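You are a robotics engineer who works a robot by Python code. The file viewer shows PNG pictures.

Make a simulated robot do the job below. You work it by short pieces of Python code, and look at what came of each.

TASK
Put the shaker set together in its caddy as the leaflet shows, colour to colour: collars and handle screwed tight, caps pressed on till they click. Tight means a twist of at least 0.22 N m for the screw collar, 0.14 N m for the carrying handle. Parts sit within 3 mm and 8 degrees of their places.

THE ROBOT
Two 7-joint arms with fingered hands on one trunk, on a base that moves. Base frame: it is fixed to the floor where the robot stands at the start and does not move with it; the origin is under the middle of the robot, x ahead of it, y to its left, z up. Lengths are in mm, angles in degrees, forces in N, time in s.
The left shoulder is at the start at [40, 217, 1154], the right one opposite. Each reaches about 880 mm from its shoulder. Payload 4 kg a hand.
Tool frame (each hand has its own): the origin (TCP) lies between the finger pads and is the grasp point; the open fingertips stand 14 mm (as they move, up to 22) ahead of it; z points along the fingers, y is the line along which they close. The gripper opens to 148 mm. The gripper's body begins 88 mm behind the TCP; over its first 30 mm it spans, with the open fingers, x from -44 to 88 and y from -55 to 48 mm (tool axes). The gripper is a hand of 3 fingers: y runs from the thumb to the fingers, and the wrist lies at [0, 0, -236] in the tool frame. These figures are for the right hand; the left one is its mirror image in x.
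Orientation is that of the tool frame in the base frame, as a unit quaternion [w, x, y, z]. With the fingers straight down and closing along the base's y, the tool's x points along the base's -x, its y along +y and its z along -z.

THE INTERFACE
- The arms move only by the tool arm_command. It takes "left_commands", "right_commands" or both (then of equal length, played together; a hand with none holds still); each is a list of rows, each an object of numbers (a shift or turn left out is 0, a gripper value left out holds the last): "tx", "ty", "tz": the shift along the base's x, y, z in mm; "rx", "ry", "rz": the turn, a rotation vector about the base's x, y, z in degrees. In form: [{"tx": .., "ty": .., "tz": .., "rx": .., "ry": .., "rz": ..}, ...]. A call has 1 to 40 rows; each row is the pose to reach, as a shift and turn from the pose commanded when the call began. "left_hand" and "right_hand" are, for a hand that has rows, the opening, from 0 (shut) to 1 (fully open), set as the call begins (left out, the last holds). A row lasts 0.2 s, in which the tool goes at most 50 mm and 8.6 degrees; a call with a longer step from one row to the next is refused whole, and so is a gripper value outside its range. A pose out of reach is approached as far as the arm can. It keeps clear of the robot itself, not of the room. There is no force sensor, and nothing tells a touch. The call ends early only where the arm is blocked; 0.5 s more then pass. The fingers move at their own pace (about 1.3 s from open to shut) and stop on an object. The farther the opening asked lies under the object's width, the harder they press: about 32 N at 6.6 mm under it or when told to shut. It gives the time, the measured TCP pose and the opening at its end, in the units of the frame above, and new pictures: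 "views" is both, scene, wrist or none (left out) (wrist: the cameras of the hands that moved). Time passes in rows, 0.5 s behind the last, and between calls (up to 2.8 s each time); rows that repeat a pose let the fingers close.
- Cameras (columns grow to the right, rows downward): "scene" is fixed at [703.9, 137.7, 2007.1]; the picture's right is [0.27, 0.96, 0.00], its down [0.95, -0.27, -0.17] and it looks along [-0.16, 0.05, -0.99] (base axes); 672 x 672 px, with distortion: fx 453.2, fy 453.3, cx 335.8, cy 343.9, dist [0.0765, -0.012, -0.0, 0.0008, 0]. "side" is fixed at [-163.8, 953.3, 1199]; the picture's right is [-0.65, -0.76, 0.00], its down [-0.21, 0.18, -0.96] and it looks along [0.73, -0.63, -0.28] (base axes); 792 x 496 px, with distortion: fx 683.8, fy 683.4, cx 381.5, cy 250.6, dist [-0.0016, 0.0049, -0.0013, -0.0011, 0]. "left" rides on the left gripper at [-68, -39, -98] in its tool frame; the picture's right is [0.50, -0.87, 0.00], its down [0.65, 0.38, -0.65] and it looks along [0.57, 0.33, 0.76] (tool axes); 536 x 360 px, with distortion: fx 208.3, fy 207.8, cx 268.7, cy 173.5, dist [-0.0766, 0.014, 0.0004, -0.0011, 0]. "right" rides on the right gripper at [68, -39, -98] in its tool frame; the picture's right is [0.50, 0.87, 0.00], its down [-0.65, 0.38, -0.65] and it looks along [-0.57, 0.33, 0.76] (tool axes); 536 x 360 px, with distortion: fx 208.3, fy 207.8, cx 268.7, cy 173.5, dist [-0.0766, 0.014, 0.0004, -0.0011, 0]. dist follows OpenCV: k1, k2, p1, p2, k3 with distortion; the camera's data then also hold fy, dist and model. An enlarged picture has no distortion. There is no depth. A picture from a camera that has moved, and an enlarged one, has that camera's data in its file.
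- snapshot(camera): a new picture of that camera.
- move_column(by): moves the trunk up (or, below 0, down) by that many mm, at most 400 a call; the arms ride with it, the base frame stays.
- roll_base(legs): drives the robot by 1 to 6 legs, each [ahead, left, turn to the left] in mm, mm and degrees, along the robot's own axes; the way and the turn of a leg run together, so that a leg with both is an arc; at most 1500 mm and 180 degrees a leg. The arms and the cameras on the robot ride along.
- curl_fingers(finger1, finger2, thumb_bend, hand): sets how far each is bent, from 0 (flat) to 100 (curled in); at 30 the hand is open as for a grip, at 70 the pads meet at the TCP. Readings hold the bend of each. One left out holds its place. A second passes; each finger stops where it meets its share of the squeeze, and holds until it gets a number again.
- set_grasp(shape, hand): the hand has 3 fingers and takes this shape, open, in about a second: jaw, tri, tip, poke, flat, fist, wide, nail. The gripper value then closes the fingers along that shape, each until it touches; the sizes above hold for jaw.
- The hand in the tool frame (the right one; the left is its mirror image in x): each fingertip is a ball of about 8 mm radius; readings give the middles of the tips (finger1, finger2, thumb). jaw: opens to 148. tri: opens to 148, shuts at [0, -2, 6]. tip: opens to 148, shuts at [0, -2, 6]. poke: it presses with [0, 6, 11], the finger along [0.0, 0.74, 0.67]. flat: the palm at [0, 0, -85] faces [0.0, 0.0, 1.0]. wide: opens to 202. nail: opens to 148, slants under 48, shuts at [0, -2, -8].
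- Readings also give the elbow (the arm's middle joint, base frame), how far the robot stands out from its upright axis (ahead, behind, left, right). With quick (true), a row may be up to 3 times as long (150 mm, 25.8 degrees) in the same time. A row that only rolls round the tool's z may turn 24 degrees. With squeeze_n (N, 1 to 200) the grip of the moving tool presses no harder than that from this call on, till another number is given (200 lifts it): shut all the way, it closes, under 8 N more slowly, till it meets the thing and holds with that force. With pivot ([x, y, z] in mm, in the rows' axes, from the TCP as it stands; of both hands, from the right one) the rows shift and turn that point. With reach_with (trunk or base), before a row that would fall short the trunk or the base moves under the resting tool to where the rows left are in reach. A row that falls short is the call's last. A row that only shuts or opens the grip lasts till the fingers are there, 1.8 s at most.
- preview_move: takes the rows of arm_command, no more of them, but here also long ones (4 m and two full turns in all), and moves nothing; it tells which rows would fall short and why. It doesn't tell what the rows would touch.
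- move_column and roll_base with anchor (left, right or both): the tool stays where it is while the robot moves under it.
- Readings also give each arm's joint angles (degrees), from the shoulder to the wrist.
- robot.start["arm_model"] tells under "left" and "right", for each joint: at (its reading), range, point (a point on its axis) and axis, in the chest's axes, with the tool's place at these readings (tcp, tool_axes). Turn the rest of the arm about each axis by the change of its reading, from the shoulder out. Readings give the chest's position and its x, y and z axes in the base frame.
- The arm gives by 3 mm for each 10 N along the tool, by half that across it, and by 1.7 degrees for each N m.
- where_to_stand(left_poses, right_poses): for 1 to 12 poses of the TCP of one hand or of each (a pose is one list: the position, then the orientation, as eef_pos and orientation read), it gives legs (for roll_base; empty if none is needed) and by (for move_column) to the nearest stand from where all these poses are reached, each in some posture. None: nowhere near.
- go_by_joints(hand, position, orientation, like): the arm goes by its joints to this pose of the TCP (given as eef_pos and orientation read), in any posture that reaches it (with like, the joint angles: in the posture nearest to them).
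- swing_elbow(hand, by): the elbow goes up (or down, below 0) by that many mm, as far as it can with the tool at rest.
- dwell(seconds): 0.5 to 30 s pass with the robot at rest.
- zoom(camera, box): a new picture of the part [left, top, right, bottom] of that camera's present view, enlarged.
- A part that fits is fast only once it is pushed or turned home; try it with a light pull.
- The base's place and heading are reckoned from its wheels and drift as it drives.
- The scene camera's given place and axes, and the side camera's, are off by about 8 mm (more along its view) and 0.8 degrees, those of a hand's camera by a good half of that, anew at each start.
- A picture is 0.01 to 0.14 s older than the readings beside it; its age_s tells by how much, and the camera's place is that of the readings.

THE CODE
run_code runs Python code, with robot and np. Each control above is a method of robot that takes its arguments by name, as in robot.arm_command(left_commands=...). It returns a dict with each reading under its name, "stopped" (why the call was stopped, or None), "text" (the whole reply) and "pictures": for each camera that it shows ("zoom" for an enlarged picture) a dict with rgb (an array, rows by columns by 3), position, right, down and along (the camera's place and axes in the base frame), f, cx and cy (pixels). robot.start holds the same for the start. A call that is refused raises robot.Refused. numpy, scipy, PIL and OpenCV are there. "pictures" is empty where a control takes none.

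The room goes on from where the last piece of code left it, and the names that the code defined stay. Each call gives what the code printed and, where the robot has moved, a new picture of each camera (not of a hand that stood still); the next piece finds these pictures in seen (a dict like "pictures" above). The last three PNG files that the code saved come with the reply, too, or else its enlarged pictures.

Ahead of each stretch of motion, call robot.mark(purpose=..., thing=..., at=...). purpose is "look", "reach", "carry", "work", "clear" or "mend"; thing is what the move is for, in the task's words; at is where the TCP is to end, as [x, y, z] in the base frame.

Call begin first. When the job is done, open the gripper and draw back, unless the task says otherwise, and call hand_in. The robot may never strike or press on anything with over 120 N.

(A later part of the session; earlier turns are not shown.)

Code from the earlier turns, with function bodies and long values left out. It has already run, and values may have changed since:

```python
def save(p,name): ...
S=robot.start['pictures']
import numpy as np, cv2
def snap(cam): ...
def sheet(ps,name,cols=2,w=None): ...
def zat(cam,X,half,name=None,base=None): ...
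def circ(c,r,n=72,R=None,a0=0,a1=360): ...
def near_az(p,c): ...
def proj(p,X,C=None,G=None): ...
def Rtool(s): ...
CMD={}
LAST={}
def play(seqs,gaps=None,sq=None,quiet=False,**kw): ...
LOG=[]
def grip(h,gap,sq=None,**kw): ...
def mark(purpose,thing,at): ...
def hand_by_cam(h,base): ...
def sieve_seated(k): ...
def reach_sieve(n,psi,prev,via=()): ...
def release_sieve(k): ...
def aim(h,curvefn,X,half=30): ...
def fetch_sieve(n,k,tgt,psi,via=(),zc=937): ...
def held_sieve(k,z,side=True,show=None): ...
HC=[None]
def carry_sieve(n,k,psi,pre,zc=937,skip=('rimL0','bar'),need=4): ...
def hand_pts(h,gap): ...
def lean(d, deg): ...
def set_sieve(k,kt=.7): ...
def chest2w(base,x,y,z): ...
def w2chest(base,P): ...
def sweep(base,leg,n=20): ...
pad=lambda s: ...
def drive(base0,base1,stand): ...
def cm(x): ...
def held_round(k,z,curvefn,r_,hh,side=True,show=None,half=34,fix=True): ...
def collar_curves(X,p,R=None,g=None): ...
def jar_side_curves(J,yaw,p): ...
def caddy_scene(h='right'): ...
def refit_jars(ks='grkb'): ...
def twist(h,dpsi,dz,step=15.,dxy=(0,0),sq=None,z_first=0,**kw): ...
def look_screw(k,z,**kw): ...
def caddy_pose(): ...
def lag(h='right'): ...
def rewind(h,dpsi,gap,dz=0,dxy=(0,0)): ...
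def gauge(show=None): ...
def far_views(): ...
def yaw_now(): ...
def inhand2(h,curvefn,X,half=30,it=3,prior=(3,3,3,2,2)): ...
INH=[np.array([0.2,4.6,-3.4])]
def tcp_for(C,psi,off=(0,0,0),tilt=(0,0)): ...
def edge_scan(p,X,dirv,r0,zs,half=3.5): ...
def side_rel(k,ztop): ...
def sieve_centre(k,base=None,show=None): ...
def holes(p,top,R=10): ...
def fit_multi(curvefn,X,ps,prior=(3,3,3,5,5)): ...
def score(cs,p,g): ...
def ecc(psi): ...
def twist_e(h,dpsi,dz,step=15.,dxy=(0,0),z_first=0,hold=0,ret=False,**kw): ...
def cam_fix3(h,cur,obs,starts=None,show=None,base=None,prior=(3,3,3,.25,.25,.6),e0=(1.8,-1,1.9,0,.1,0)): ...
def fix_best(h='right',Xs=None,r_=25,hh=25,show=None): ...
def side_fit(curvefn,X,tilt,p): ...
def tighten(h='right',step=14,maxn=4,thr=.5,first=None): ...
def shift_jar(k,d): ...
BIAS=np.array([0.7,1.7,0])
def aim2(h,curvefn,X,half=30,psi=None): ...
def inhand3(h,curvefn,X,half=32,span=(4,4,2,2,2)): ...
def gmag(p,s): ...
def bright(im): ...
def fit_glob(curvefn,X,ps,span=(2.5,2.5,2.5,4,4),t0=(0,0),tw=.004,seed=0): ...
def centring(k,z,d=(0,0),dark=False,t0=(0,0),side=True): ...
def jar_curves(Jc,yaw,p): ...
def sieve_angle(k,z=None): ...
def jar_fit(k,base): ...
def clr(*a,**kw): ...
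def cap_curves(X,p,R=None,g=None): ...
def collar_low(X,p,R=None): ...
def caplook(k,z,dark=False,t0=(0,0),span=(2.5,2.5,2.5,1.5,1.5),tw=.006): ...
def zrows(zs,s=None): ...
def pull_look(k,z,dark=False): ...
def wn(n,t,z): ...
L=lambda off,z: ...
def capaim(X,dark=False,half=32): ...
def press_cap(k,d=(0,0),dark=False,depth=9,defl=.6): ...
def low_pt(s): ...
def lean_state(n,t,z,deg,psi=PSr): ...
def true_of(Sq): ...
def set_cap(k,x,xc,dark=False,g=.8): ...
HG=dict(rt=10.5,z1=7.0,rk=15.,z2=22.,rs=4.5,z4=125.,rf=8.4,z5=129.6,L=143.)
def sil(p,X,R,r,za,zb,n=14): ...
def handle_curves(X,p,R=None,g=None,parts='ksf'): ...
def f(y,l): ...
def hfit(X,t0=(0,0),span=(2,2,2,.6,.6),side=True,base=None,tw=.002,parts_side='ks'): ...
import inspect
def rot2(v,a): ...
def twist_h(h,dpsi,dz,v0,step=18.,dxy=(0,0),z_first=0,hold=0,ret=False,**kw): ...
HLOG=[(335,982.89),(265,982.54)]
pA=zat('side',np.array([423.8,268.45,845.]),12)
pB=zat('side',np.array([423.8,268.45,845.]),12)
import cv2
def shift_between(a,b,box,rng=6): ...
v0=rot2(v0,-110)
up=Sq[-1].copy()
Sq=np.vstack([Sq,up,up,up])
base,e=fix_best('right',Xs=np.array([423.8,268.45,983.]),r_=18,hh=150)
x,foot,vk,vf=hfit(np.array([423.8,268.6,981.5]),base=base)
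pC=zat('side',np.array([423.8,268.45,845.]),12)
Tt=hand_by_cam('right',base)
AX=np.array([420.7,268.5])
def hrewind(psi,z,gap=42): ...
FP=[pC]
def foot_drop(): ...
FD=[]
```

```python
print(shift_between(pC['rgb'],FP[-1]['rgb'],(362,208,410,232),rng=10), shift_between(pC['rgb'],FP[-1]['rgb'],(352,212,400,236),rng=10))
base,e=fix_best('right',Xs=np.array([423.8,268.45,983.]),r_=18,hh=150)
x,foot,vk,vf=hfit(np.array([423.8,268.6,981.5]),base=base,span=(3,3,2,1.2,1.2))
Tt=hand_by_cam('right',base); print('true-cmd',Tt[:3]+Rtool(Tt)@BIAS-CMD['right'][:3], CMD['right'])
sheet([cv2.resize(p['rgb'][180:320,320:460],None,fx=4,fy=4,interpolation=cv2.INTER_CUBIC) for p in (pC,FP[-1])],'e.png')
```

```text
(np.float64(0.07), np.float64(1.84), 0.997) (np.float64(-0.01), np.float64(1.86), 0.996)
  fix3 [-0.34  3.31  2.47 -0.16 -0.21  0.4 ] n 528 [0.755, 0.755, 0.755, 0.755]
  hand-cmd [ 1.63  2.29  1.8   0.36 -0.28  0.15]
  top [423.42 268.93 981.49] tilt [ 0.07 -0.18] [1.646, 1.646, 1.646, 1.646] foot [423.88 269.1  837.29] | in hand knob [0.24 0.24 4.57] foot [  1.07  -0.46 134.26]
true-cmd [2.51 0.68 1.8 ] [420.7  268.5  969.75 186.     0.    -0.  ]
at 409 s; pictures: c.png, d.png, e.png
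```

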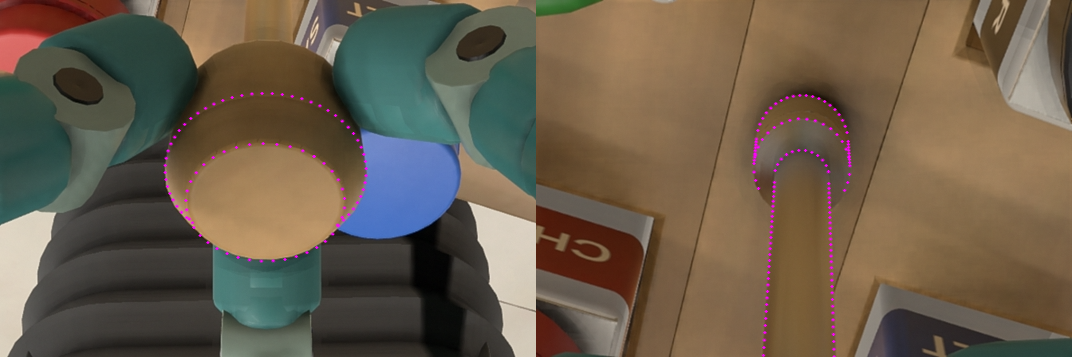

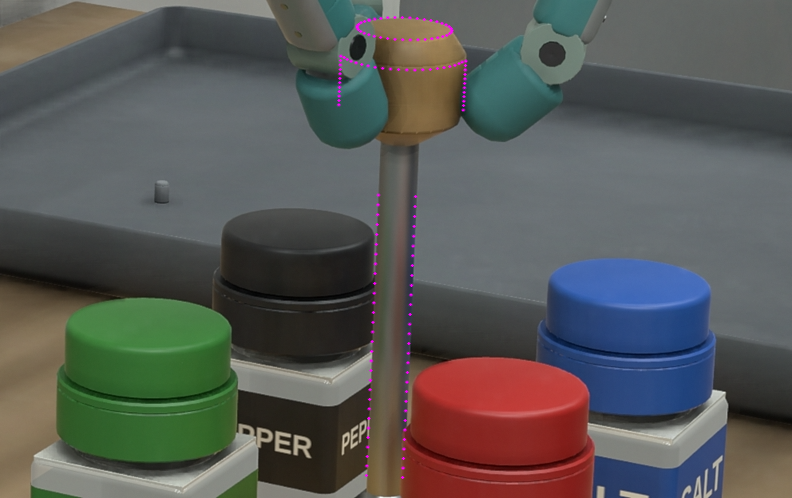

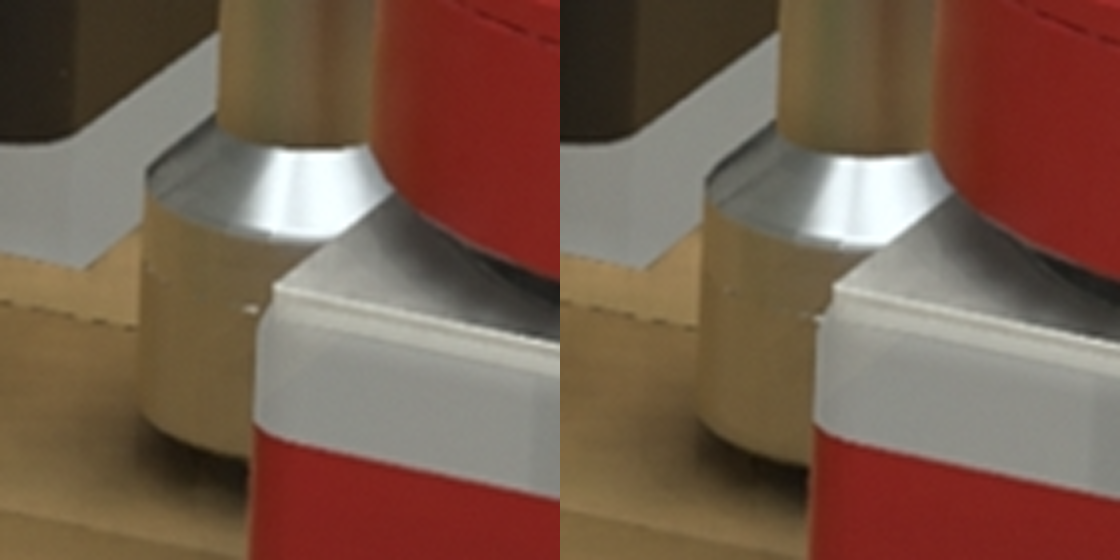

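```python
FD=[1.85]
def foot_drop():
    S['side']=snap('side'); p=zat('side',np.array([423.8,268.45,845.]),12)
    y0=int(round(sum(FD))); s=shift_between(FP[-1]['rgb'],p['rgb'],(354,212+y0,402,230+y0),rng=10); ref=shift_between(pA['rgb'],p['rgb'],(440,300,640,400),rng=10); ref2=shift_between(pA['rgb'],p['rgb'],(20,220,240,380),rng=10)
    FP.append(p); FD.append(s[1]); print('  foot shift px',[float(v) for v in s],'-> deg',round(s[1]/4.01*360),'foot z',round(837.76-sum(FD)/4.01,2),'| caddy ref',[float(v) for v in ref[:2]+ref2[:2]]); return s[1]/4.01*360
r=twist_h('right',-162,-0.45,(0,0),step=20,hold=2)
foot_drop()
```

```text
right t=411.8 at [423.04 268.93 969.8   23.87  -0.09  -0.14] err [ 2.34  0.43  0.5  -0.13 -0.09 -0.14] gap 28.4 tip r [22.55 21.8  20.9 ] z [6.  6.2 5.8] q [104.2, 16.5, -97.5, 103.0, -108.9, 100.8, 157.6] 
  foot shift px [-0.27, 1.82, 0.996] -> deg 163 foot z 836.84 | caddy ref [-0.0, -0.03, 0.01, -0.02]
at 412 s; pictures: scene, right, side, 2266_zoom.png
```

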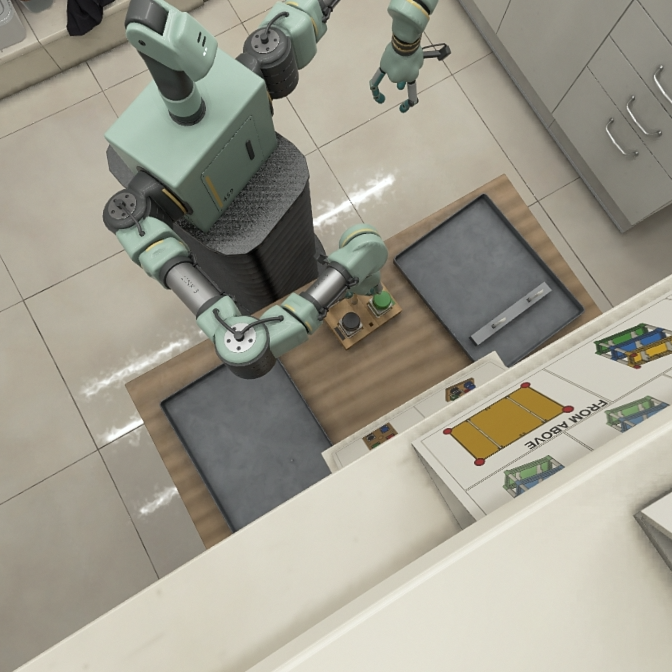

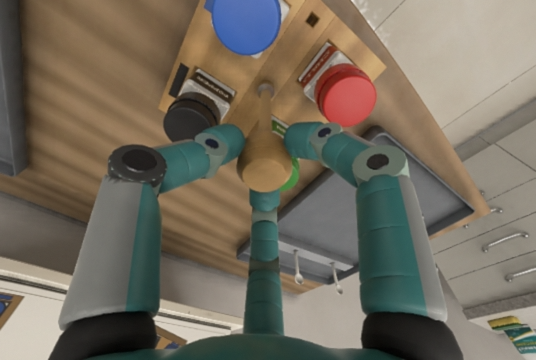

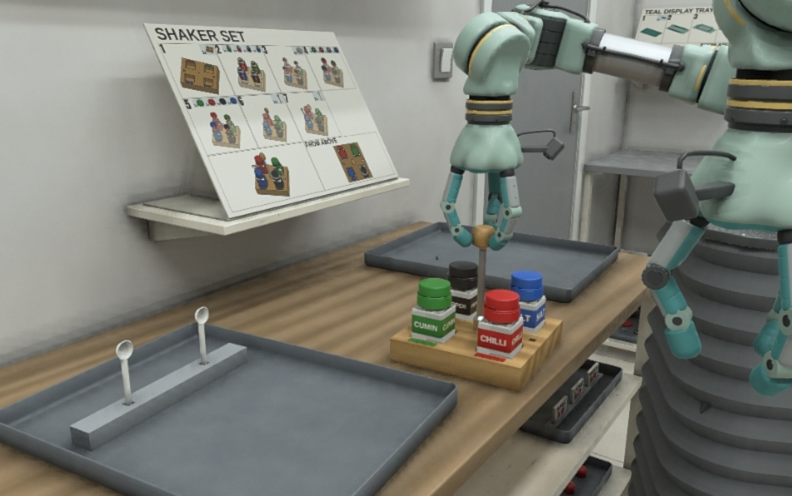

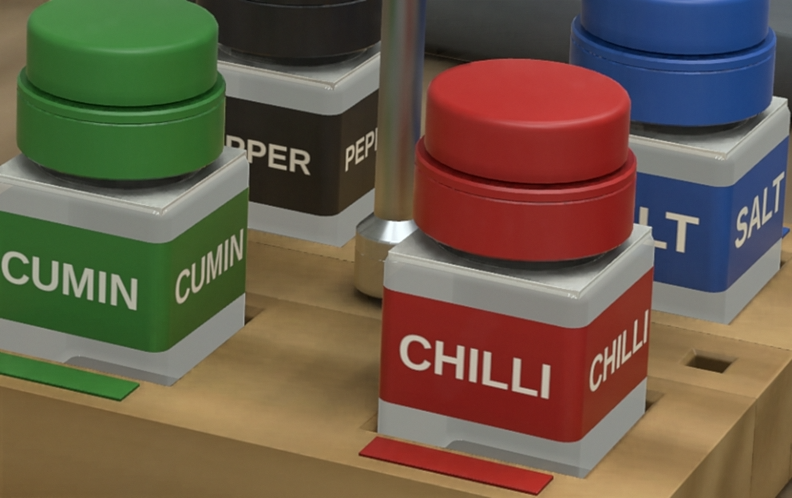

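```python
def hstroke(ang=322,sq=6):
    zf=837.76-sum(FD)/4.01
    r=hrewind(346,971.0+(zf-837.76))
    r=grip('right',0,sq)
    r=twist_h('right',-ang,-ang/360.,(0,0),step=22,z_first=-1.0,hold=2)
    return foot_drop()
hstroke()
```

```text
right t=416.4 at [422.24 269.34 972.2  346.08  -0.27  -0.31] err [ 1.54  0.84  2.12  0.08 -0.27 -0.31] gap 42.9 tip r [28.53 29.51 29.8 ] z [5.9 6.3 6.3] q [114.1, 13.9, -110.9, 102.7, -94.3, 85.2, -161.9] 
right t=417.5 at [422.04 269.44 972.2  346.08  -0.27  -0.31] err [ 1.34  0.94  2.12  0.08 -0.27 -0.31] gap 28.9 tip r [21.97 21.74 21.8 ] z [5.6 5.6 5.5] q [114.1, 13.9, -110.9, 102.7, -94.3, 85.2, -161.8] 
right t=421.2 at [421.34 269.65 969.7   23.76  -0.11  -0.02] err [ 0.64  1.15  1.51 -0.24 -0.11 -0.02] gap 29.0 tip r [21.23 22.23 20.8 ] z [6.  4.6 5.1] q [104.8, 16.4, -98.4, 102.8, -107.8, 99.9, 157.8] 
  foot shift px [0.2, 3.5, 0.988] -> deg 314 foot z 835.97 | caddy ref [0.0, -0.02, 0.02, -0.02]
at 421 s; pictures: scene, side, 2272_zoom.png
```

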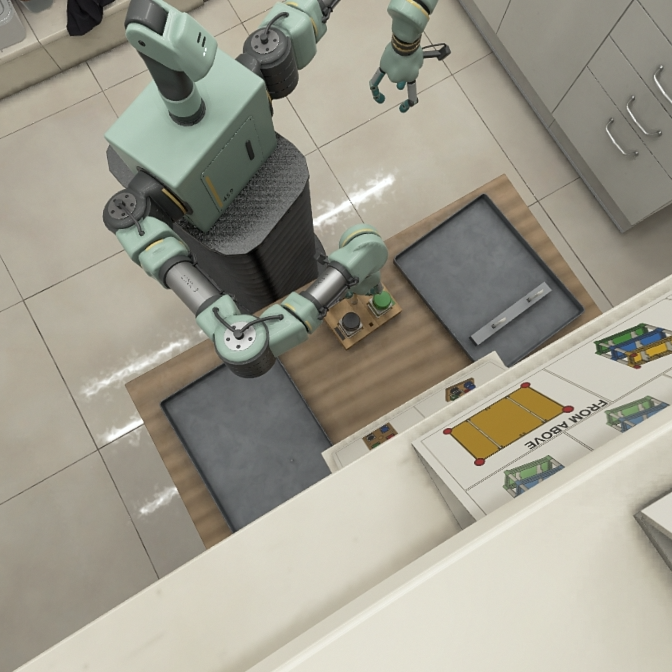

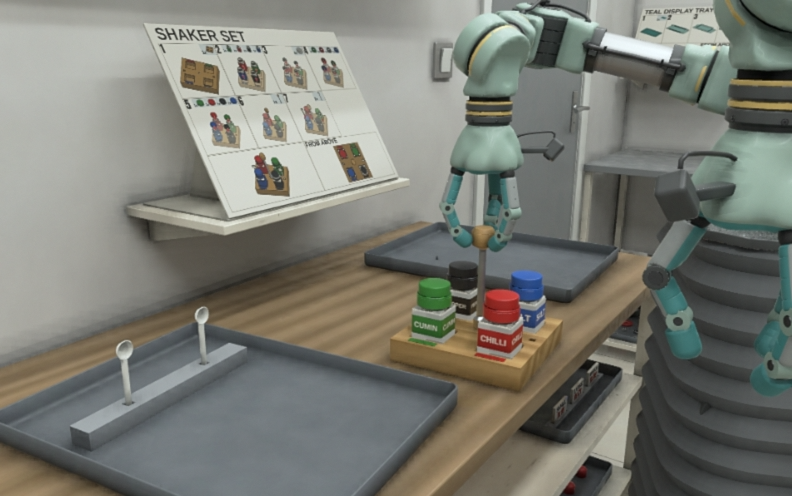

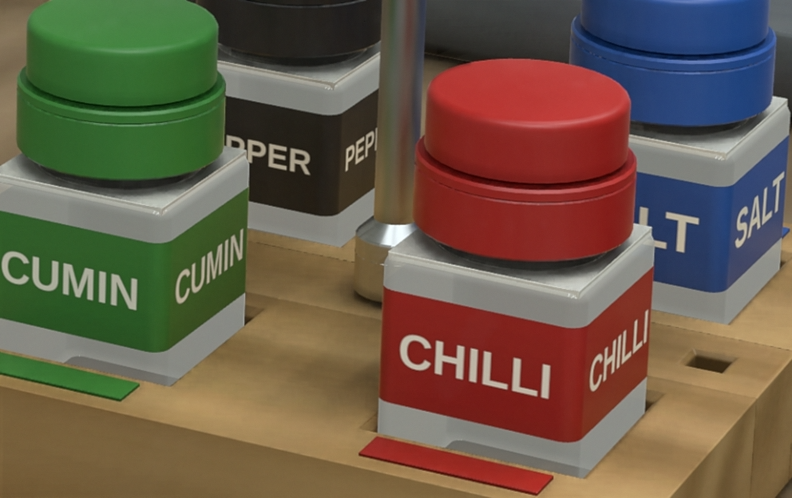

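```python
a=hstroke()
if a>295: a=hstroke()
```

```text
right t=425.8 at [422.93 267.74 969.6  346.31  -0.14  -0.21] err [ 2.23 -0.76  0.39  0.31 -0.14 -0.21] gap 43.0 tip r [28.86 28.4  28.91] z [4.6 6.5 6.1] q [114.3, 14.1, -111.0, 102.9, -94.1, 85.0, -162.0] 
right t=426.9 at [423.23 267.83 969.3  346.08  -0.13  -0.1 ] err [ 2.53 -0.67  0.09  0.08 -0.13 -0.1 ] gap 31.0 tip r [22.56 21.02 21.9 ] z [4.9 5.  4.8] q [114.3, 14.1, -111.0, 102.9, -94.1, 85.0, -161.9] 
right t=430.6 at [422.63 268.14 967.9   23.98   0.05  -0.22] err [ 1.93 -0.36  0.58 -0.02  0.05 -0.22] gap 30.2 tip r [21.99 21.02 21.9 ] z [5.  5.  4.8] q [104.7, 16.4, -98.6, 103.1, -108.2, 99.5, 158.1] 
  foot shift px [-0.33, 3.75, 0.993] -> deg 337 foot z 835.04 | caddy ref [0.0, -0.02, 0.0, -0.03]
right t=435.0 at [422.84 268.94 968.2  346.19  -0.26  -0.2 ] err [ 2.14  0.44 -0.08  0.19 -0.26 -0.2 ] gap 42.3 tip r [28.18 29.07 27.8 ] z [4.  6.2 5.8] q [114.1, 14.0, -111.3, 103.0, -94.2, 84.6, -161.6] 
right t=436.1 at [423.24 268.73 968.   346.08  -0.14  -0.21] err [ 2.54  0.23 -0.28  0.08 -0.14 -0.21] gap 29.7 tip r [22.99 21.04 21.7 ] z [4.8 6.9 4.6] q [114.1, 14.0, -111.3, 103.0, -94.2, 84.6, -161.5] 
right t=440.0 at [423.64 268.63 966.8   24.34   0.14  -0.09] err [ 2.94  0.13  0.42  0.34  0.14 -0.09] gap 30.4 tip r [23.53 21.76 21.7 ] z [4.7 6.3 4.6] q [104.2, 16.6, -98.1, 103.2, -108.7, 99.9, 157.8] 
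  foot shift px [-0.38, 1.68, 0.991] -> deg 151 foot z 834.62 | caddy ref [0.01, -0.02, 0.01, -0.03]
at 440 s; pictures: scene, side, 2278_zoom.png, 2283_zoom.png
```

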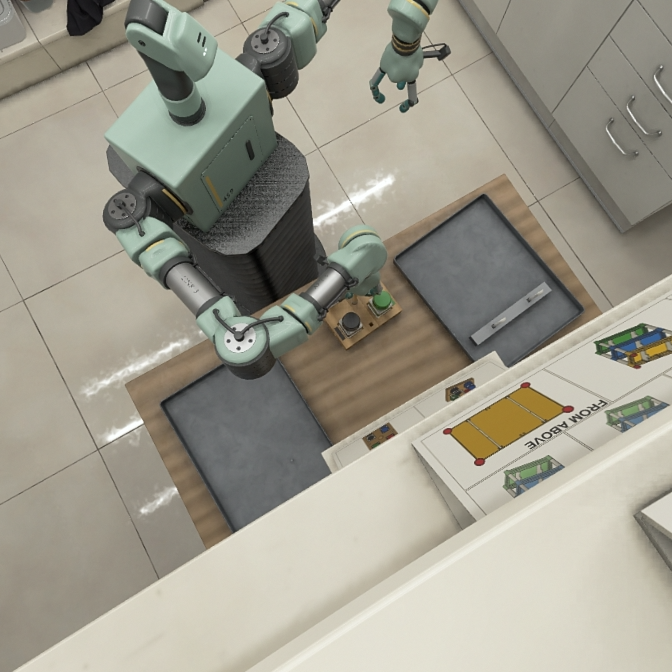

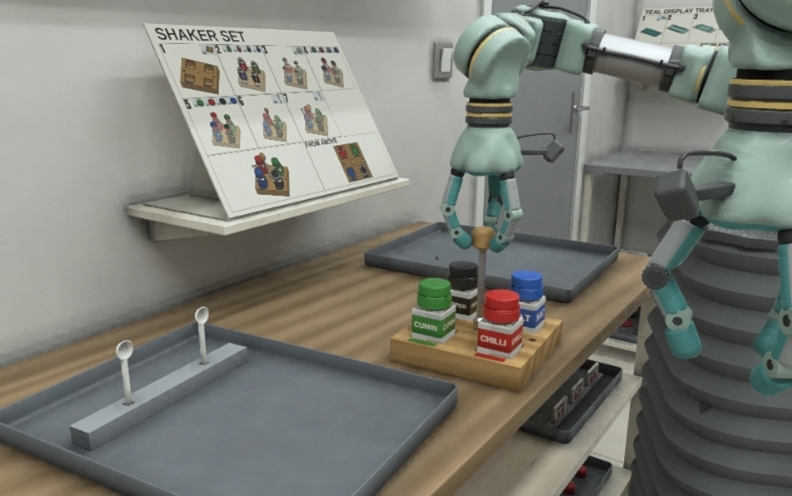

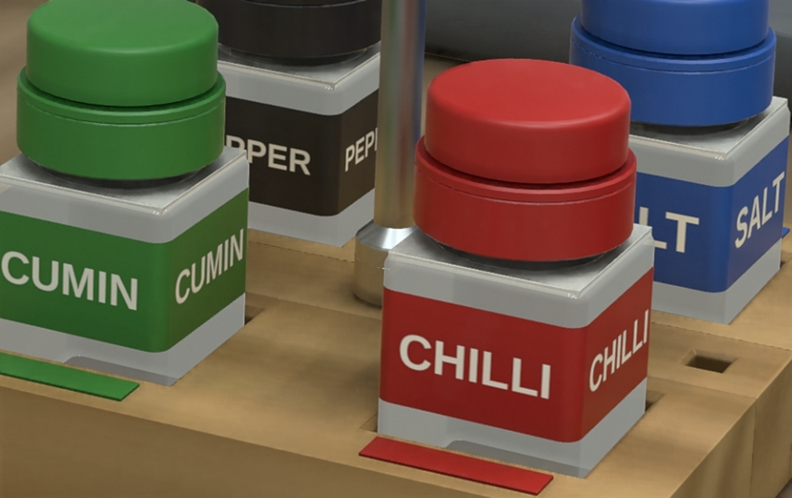

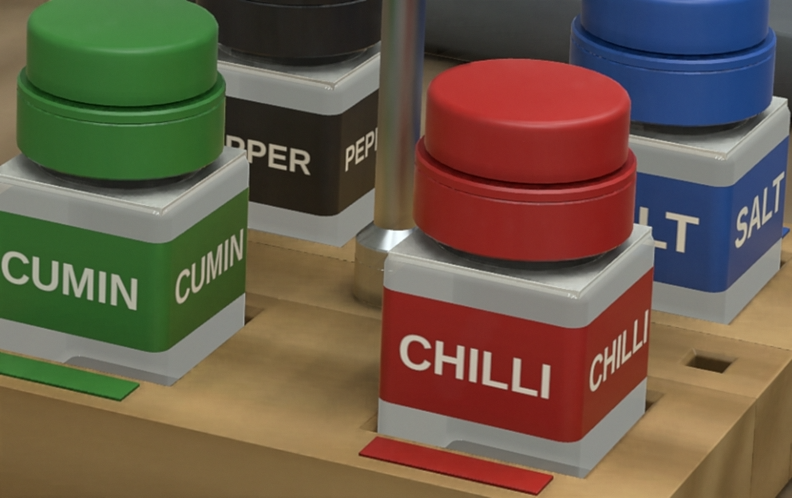

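```python
base,e=fix_best('right',Xs=np.array([423.8,268.45,980.]),r_=18,hh=150)
x,foot,vk,vf=hfit(np.array([423.6,268.8,978.7]),base=base)
sheet([cv2.resize(p['rgb'][200:340,320:460],None,fx=4,fy=4,interpolation=cv2.INTER_CUBIC) for p in (FP[-2],FP[-1])],'e.png')
```

```text
fix3 [ 3.1  -0.04  2.97 -0.03  0.26 -0.21] n 670 [0.806, 0.806, 0.806, 0.806]
  hand-cmd [ 4.9  -1.47  1.73  0.24  0.1  -0.05]
  top [423.34 268.98 978.88] tilt [-0.11 -0.12] [1.496, 1.496, 1.496, 1.496] foot [423.65 268.72 834.68] | in hand knob [0.55 0.97 3.74] foot [  0.6    0.48 133.44]
at 440 s; pictures: c.png, d.png, e.png
```

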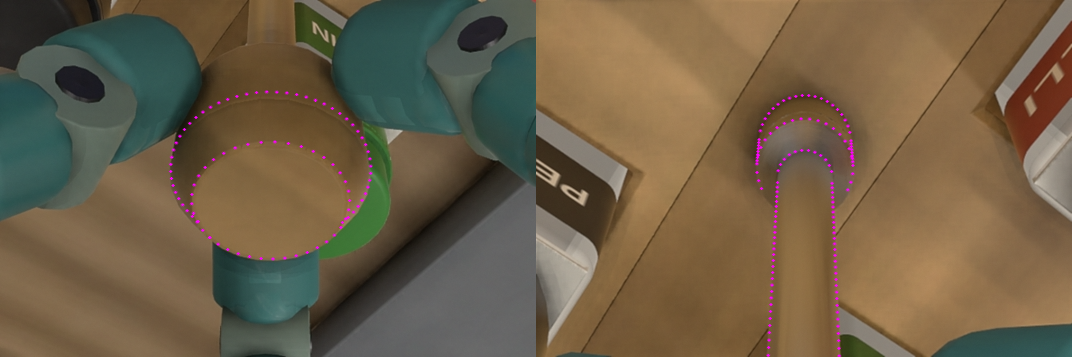

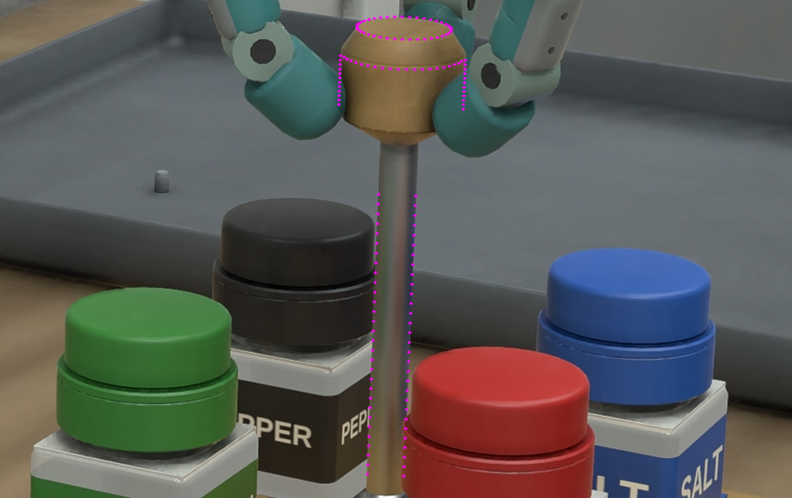

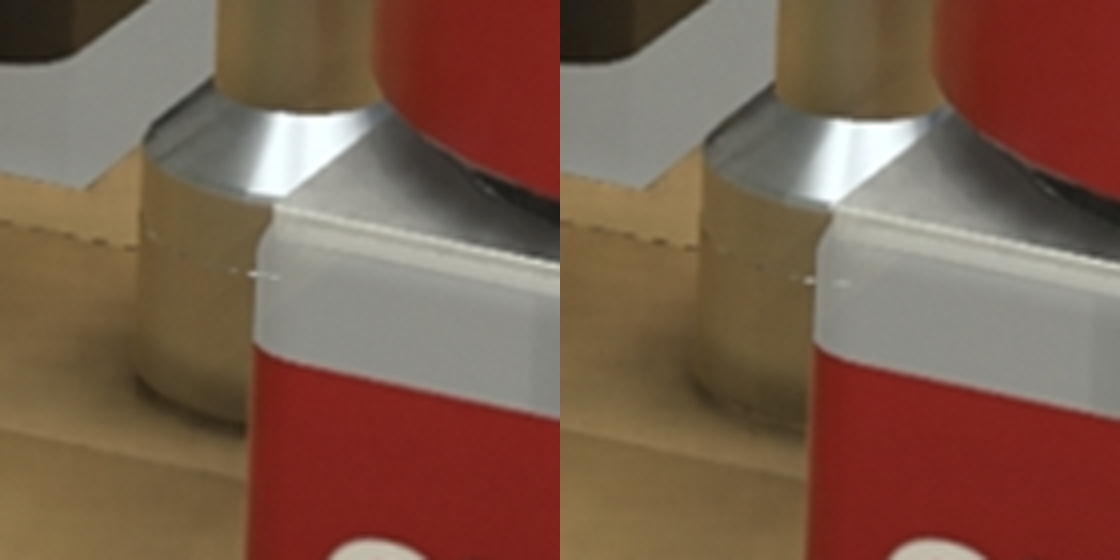

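```python
INH[0]=np.array([0,0,5.])
r=hrewind(120,967.6)
r=grip('right',0,20)
XS=np.array([423.6,268.8,980.])
base,e=fix_best('right',Xs=XS,r_=18,hh=150); y0=HC[0][3]
r=twist_h('right',-16,0,(0,0),step=8,z_first=-1.0,hold=2)
base,e=fix_best('right',Xs=XS,r_=18,hh=150); print('cam lag',HC[0][3]-y0,'reading lag',lag()); foot_drop()
```

```text
right t=442.6 at [423.44 268.43 968.4  119.89  -0.27  -0.24] err [ 2.74 -0.07  0.8  -0.11 -0.27 -0.24] gap 41.1 tip r [28.27 28.78 29.3 ] z [6.1 6.1 5.6] q [108.8, 15.5, -104.2, 102.8, -101.9, 93.0, 63.4] 
right t=443.9 at [422.54 269.24 967.5  119.79  -0.21  -0.14] err [ 1.84  0.74 -0.1  -0.21 -0.21 -0.14] gap 27.5 tip r [20.52 21.64 20.8 ] z [5.6 6.1 5.1] q [108.7, 15.5, -104.2, 102.8, -102.0, 92.9, 63.6] 
  fix3 [ 1.5   1.95  1.11 -0.28  0.07  0.21] n 716 [0.784, 0.783, 0.783, 0.783]
  hand-cmd [ 4.96  1.7   0.29  0.04 -0.41  0.07]
right t=445.3 at [423.34 269.23 966.8  104.5   -0.18   0.14] err [ 2.64  0.73  0.2   0.5  -0.18  0.14] gap 27.4 tip r [21.19 20.8  19.7 ] z [5.8 4.6 5.4] q [107.9, 15.7, -103.2, 102.8, -102.9, 93.9, 78.7] 
  fix3 [ 2.8   1.48  2.01 -0.16  0.07  0.25] n 670 [0.765, 0.757, 0.757, 0.757]
  hand-cmd [ 4.86  2.06  1.14  0.92 -0.12  0.25]
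cam lag 0.8796452916980968 reading lag 0.4972412773887953
  foot shift px [0.05, 0.02, 0.998] -> deg 2 foot z 834.61 | caddy ref [-0.02, -0.03, 0.02, -0.04]
at 445 s; pictures: scene, right, side, 2314_zoom.png, 2315_zoom.png, 2317_zoom.png
```

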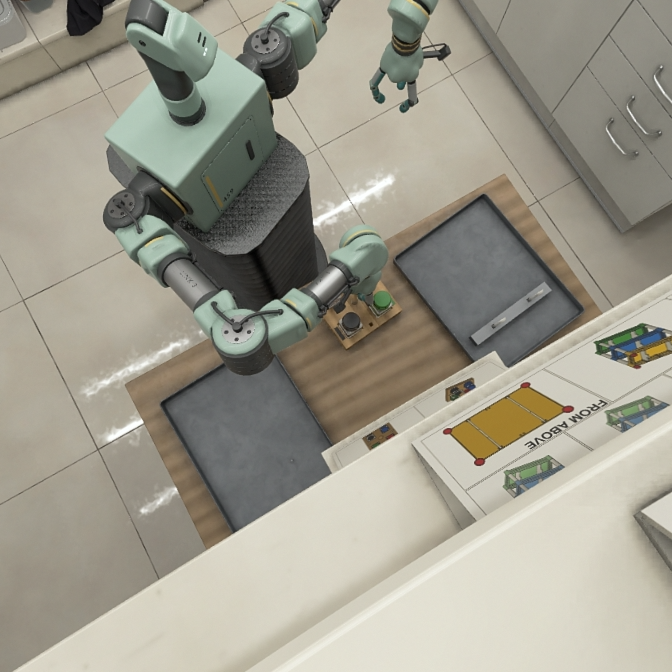

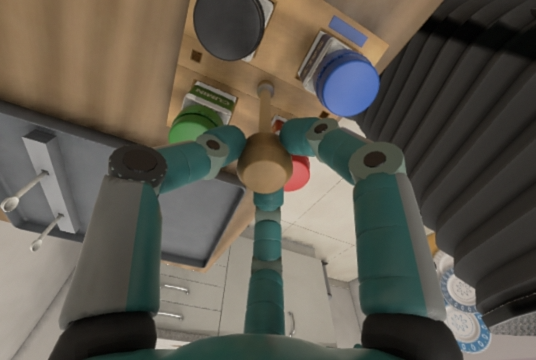

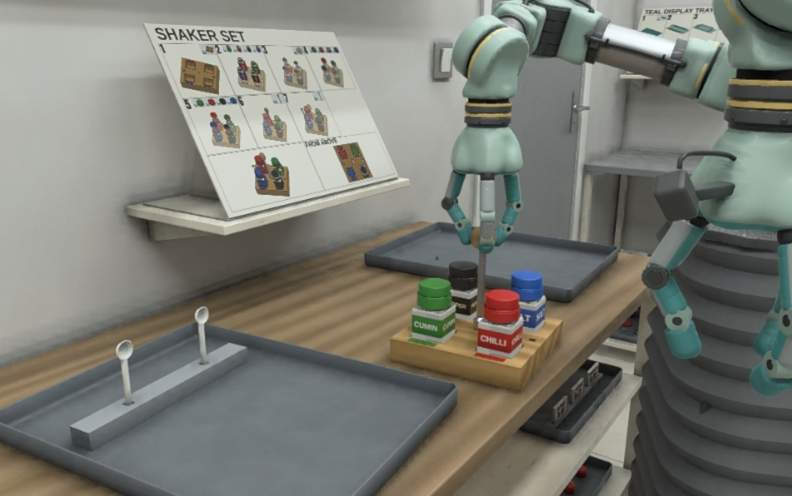

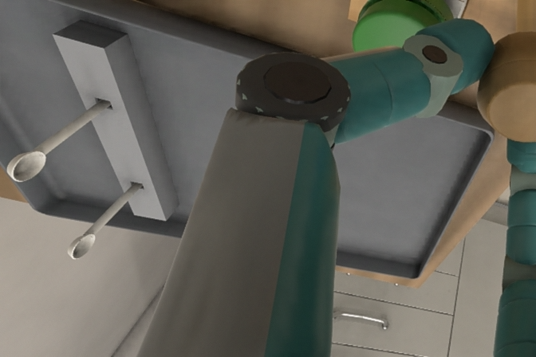

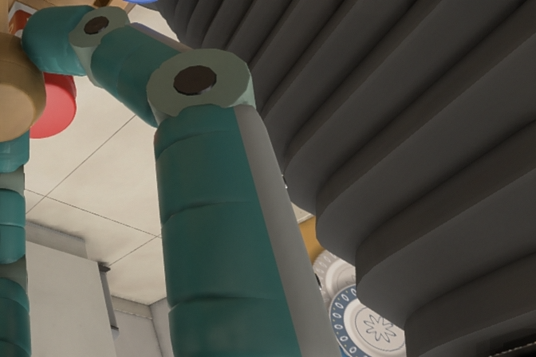

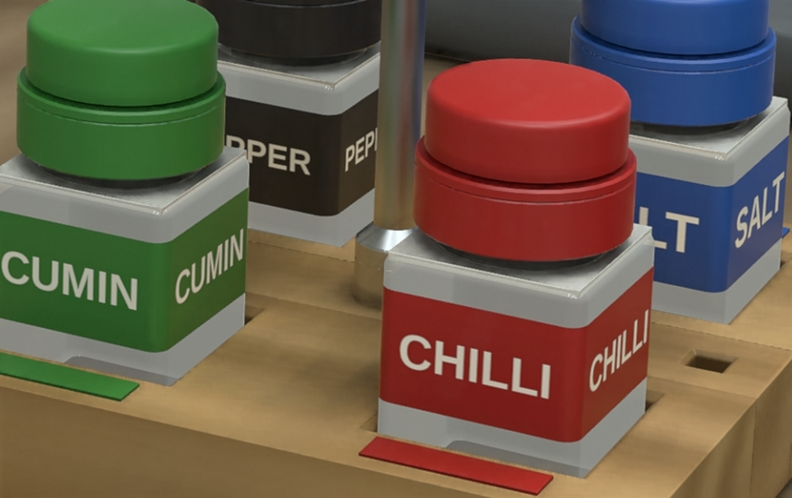

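```python
yT=HC[0][3]; lT=lag(); qT=LAST['r']['right_joint angles'][6]
mark('clear','carrying handle',CMD['right'][:3])
r=play({'right':np.tile(CMD['right'],(3,1))},{'right':50})
base,e=fix_best('right',Xs=XS,r_=18,hh=150); print('spring-back cam',yT-HC[0][3],'reading',lT-lag(),'q7',LAST['r']['right_joint angles'][6]-qT)
x,foot,vk,vf=hfit(np.array([423.6,268.8,978.7]),base=base)
```

```text
right t=446.9 at [423.05 270.63 967.8  104.18  -0.02   0.16] err [ 2.35  2.13  1.2   0.18 -0.02  0.16] gap 50.8 tip r [33.17 33.24 33.  ] z [5.9 6.  5.2] q [108.0, 15.8, -103.1, 102.8, -102.9, 93.9, 79.0] 
  fix3 [ 3.36  3.06  2.93 -0.14  0.07  0.15] n 644 [0.771, 0.771, 0.771, 0.771]
  hand-cmd [ 4.88  1.85  2.24  0.53 -0.09  0.32]
spring-back cam 0.3922021671279907 reading 0.321355721322405 q7 0.29999999999999716
  top [423.33 269.62 978.68] tilt [-0.36 -0.17] [1.429, 1.418, 1.418, 1.418] foot [423.75 268.7  834.48] | in hand knob [-0.45  0.62  4.67] foot [  0.42  -0.3  134.37]
at 447 s; pictures: scene, right, side, c.png, d.png
```

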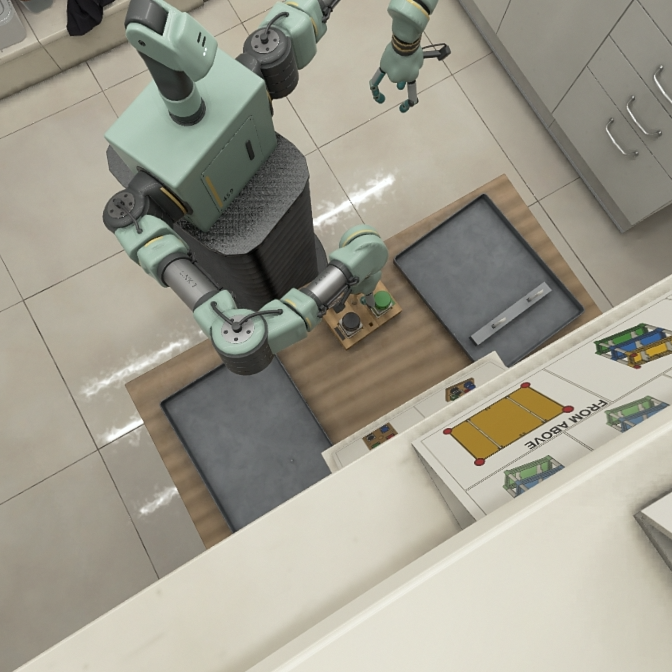

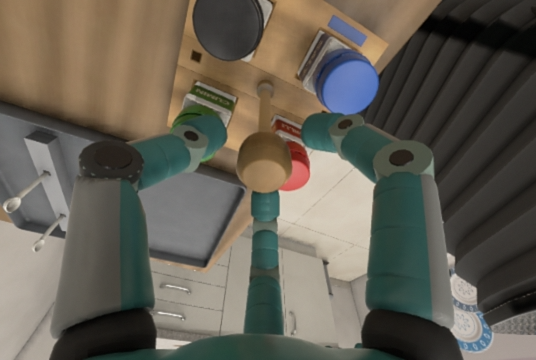

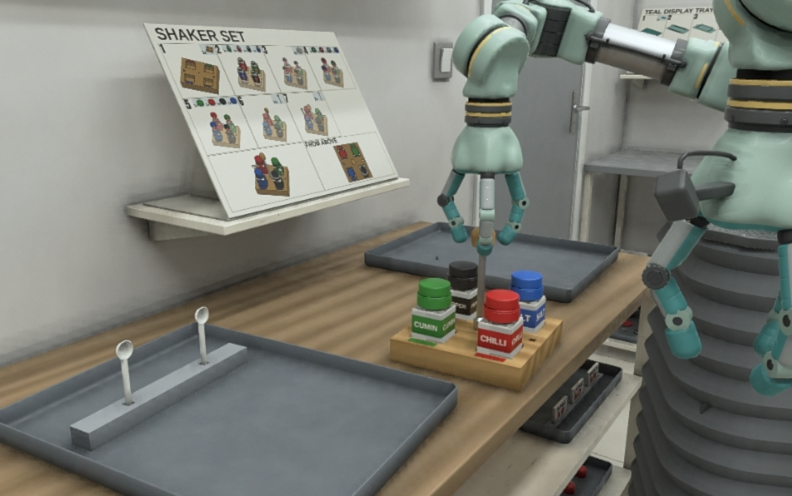

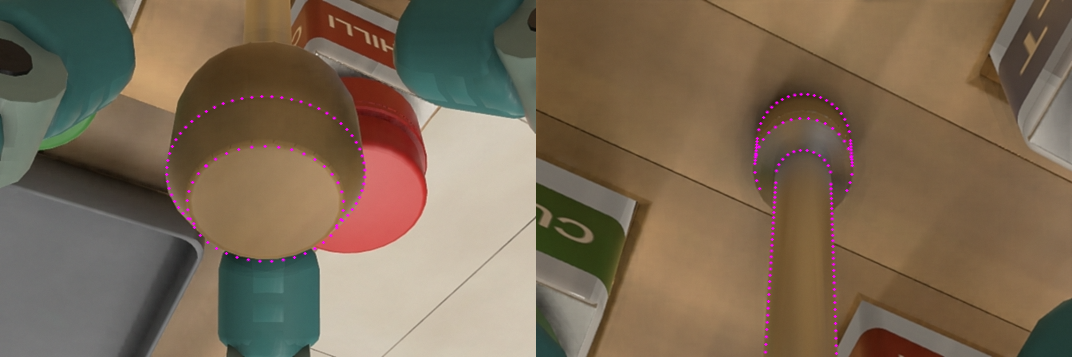

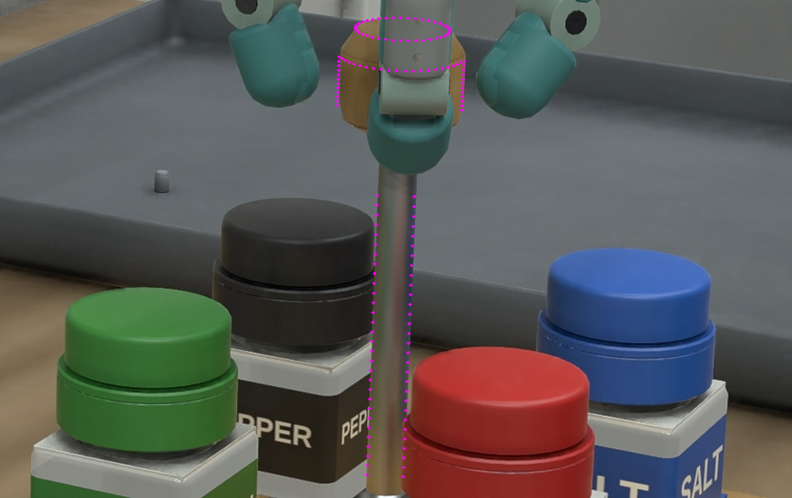

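```python
mark('work','carrying handle',CMD['right'][:3])
y0=HC[0][3]
r=grip('right',0,30)
r=twist_h('right',-14,0,(0,0),step=7,z_first=-1.0,hold=2)
base,e=fix_best('right',Xs=XS,r_=18,hh=150); print('cam lag',HC[0][3]-y0,'reading lag',lag()); foot_drop()
```

```text
right t=448.9 at [423.14 269.23 966.5  104.18  -0.02   0.16] err [ 2.44  0.73 -0.1   0.18 -0.02  0.16] gap 28.6 tip r [21.35 20.41 20.3 ] z [5.5 5.2 5.5] q [107.9, 15.8, -103.2, 102.8, -103.0, 93.8, 79.1] 
right t=450.2 at [422.65 271.14 966.1   90.44   0.08  -0.08] err [ 1.95  2.64  0.5   0.44  0.08 -0.08] gap 27.7 tip r [22.29 18.82 20.3 ] z [5.1 5.2 5.5] q [107.9, 15.8, -103.2, 103.0, -103.2, 93.6, 93.0] 
  fix3 [ 3.3   3.22  2.24 -0.06  0.15  0.15] n 626 [0.713, 0.713, 0.713, 0.713]
  hand-cmd [5.34 2.93 2.24 1.01 0.13 0.22]
cam lag 0.48062526854380394 reading lag 0.4448188898332148
  foot shift px [0.05, 0.01, 0.999] -> deg 1 foot z 834.61 | caddy ref [-0.01, -0.03, 0.0, -0.05]
at 450 s; pictures: scene, right, side, 2341_zoom.png, 2342_zoom.png, 2344_zoom.png
```

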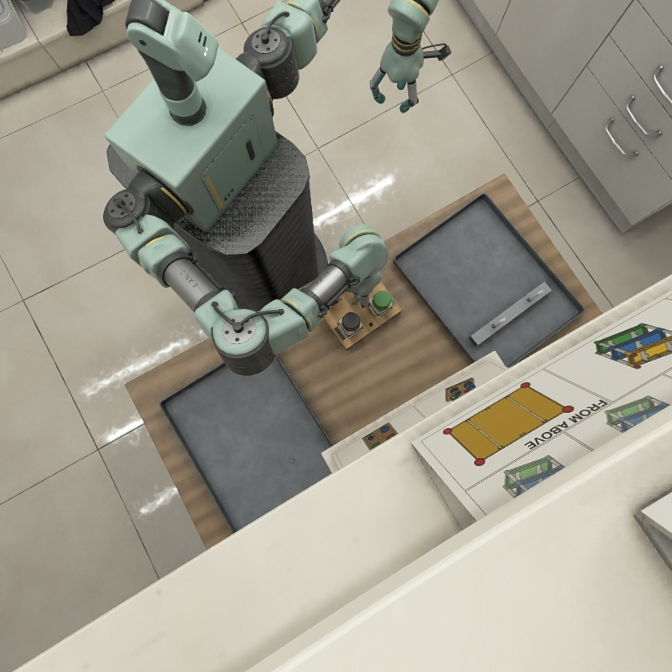

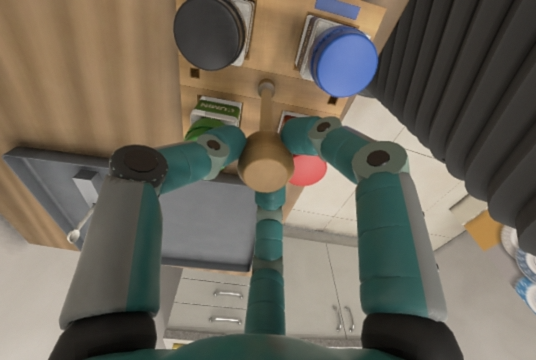

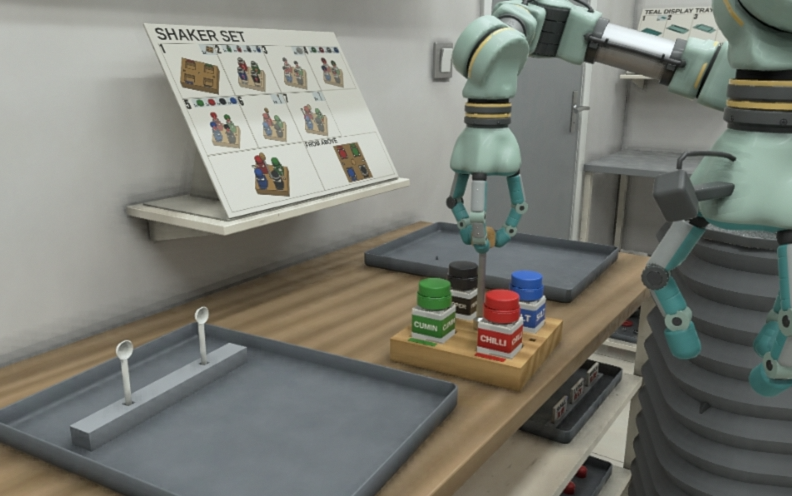

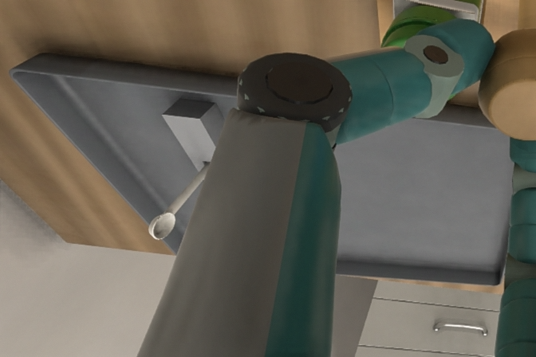

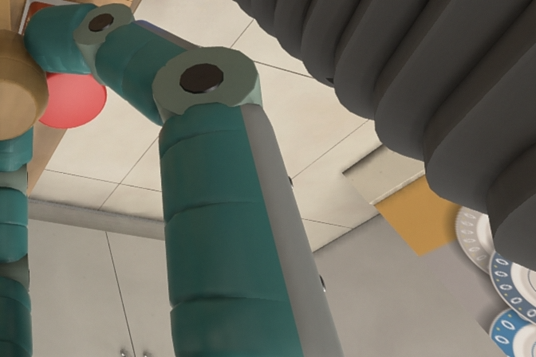

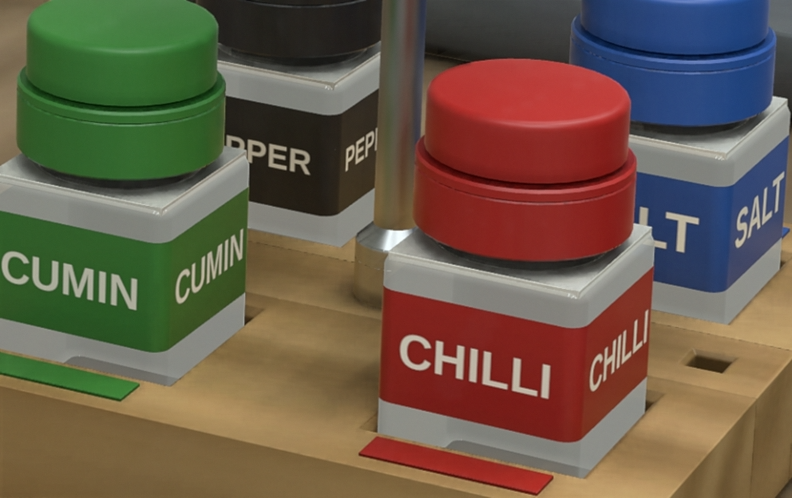

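```python
p=FP[-1]
im=cv2.resize(p['rgb'][200:340,320:460],None,fx=6,fy=6,interpolation=cv2.INTER_CUBIC).copy()
im2=im.copy()
az=near_az(p,np.array([423.7,268.7,833.]))
for z,col in ((832.65,(255,0,255)),(834.6,(0,255,255))):
    U=np.array(proj(p,circ([423.7,268.7,z],8.7,14,a0=az-90,a1=az)))
    for u in U: cv2.circle(im2,(int((u[0]-320+.5)*6),int((u[1]-200+.5)*6)),2,col,-1)
g=lambda a:np.clip((a.astype(float)-50)*2.2,0,255).astype(np.uint8)
save(np.hstack([g(im),im2]),'a.png')
print(HG)
```

```text
{'rt': 12.1, 'z1': 6.9, 'rk': 16.0, 'z2': 22.0, 'rs': 4.8, 'z4': 126.3, 'rf': 8.7, 'z5': 131.0, 'L': 144.2}
at 450 s; pictures: a.png
```

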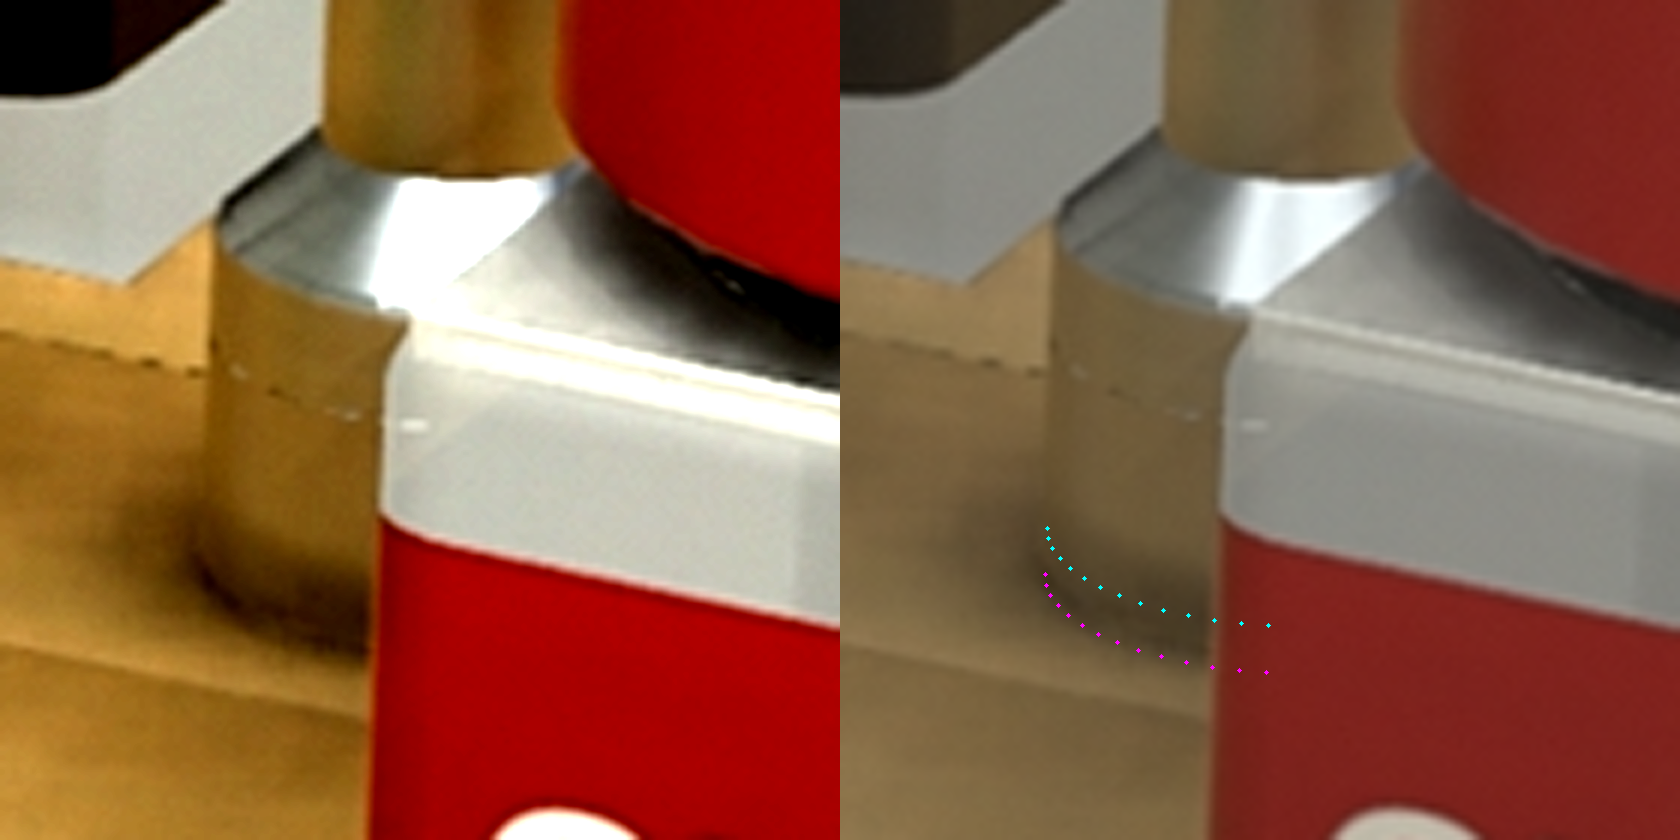

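```python
S['side']=snap('side')
pa=zat('side',np.array([586,607,862.]),55); pb=zat('side',np.array([544,718,862.]),55)
sheet([pa['rgb'][:,250:550],pb['rgb'][:,250:550]],'a.png')
z1=robot.zoom(camera='side',box=[285,92,345,142])['pictures']['zoom']; z2=robot.zoom(camera='side',box=[235,135,395,205])['pictures']['zoom']
save(z1['rgb'],'b.png'); save(z2['rgb'],'c.png')
```

```text
at 450 s; pictures: a.png, b.png, c.png
```

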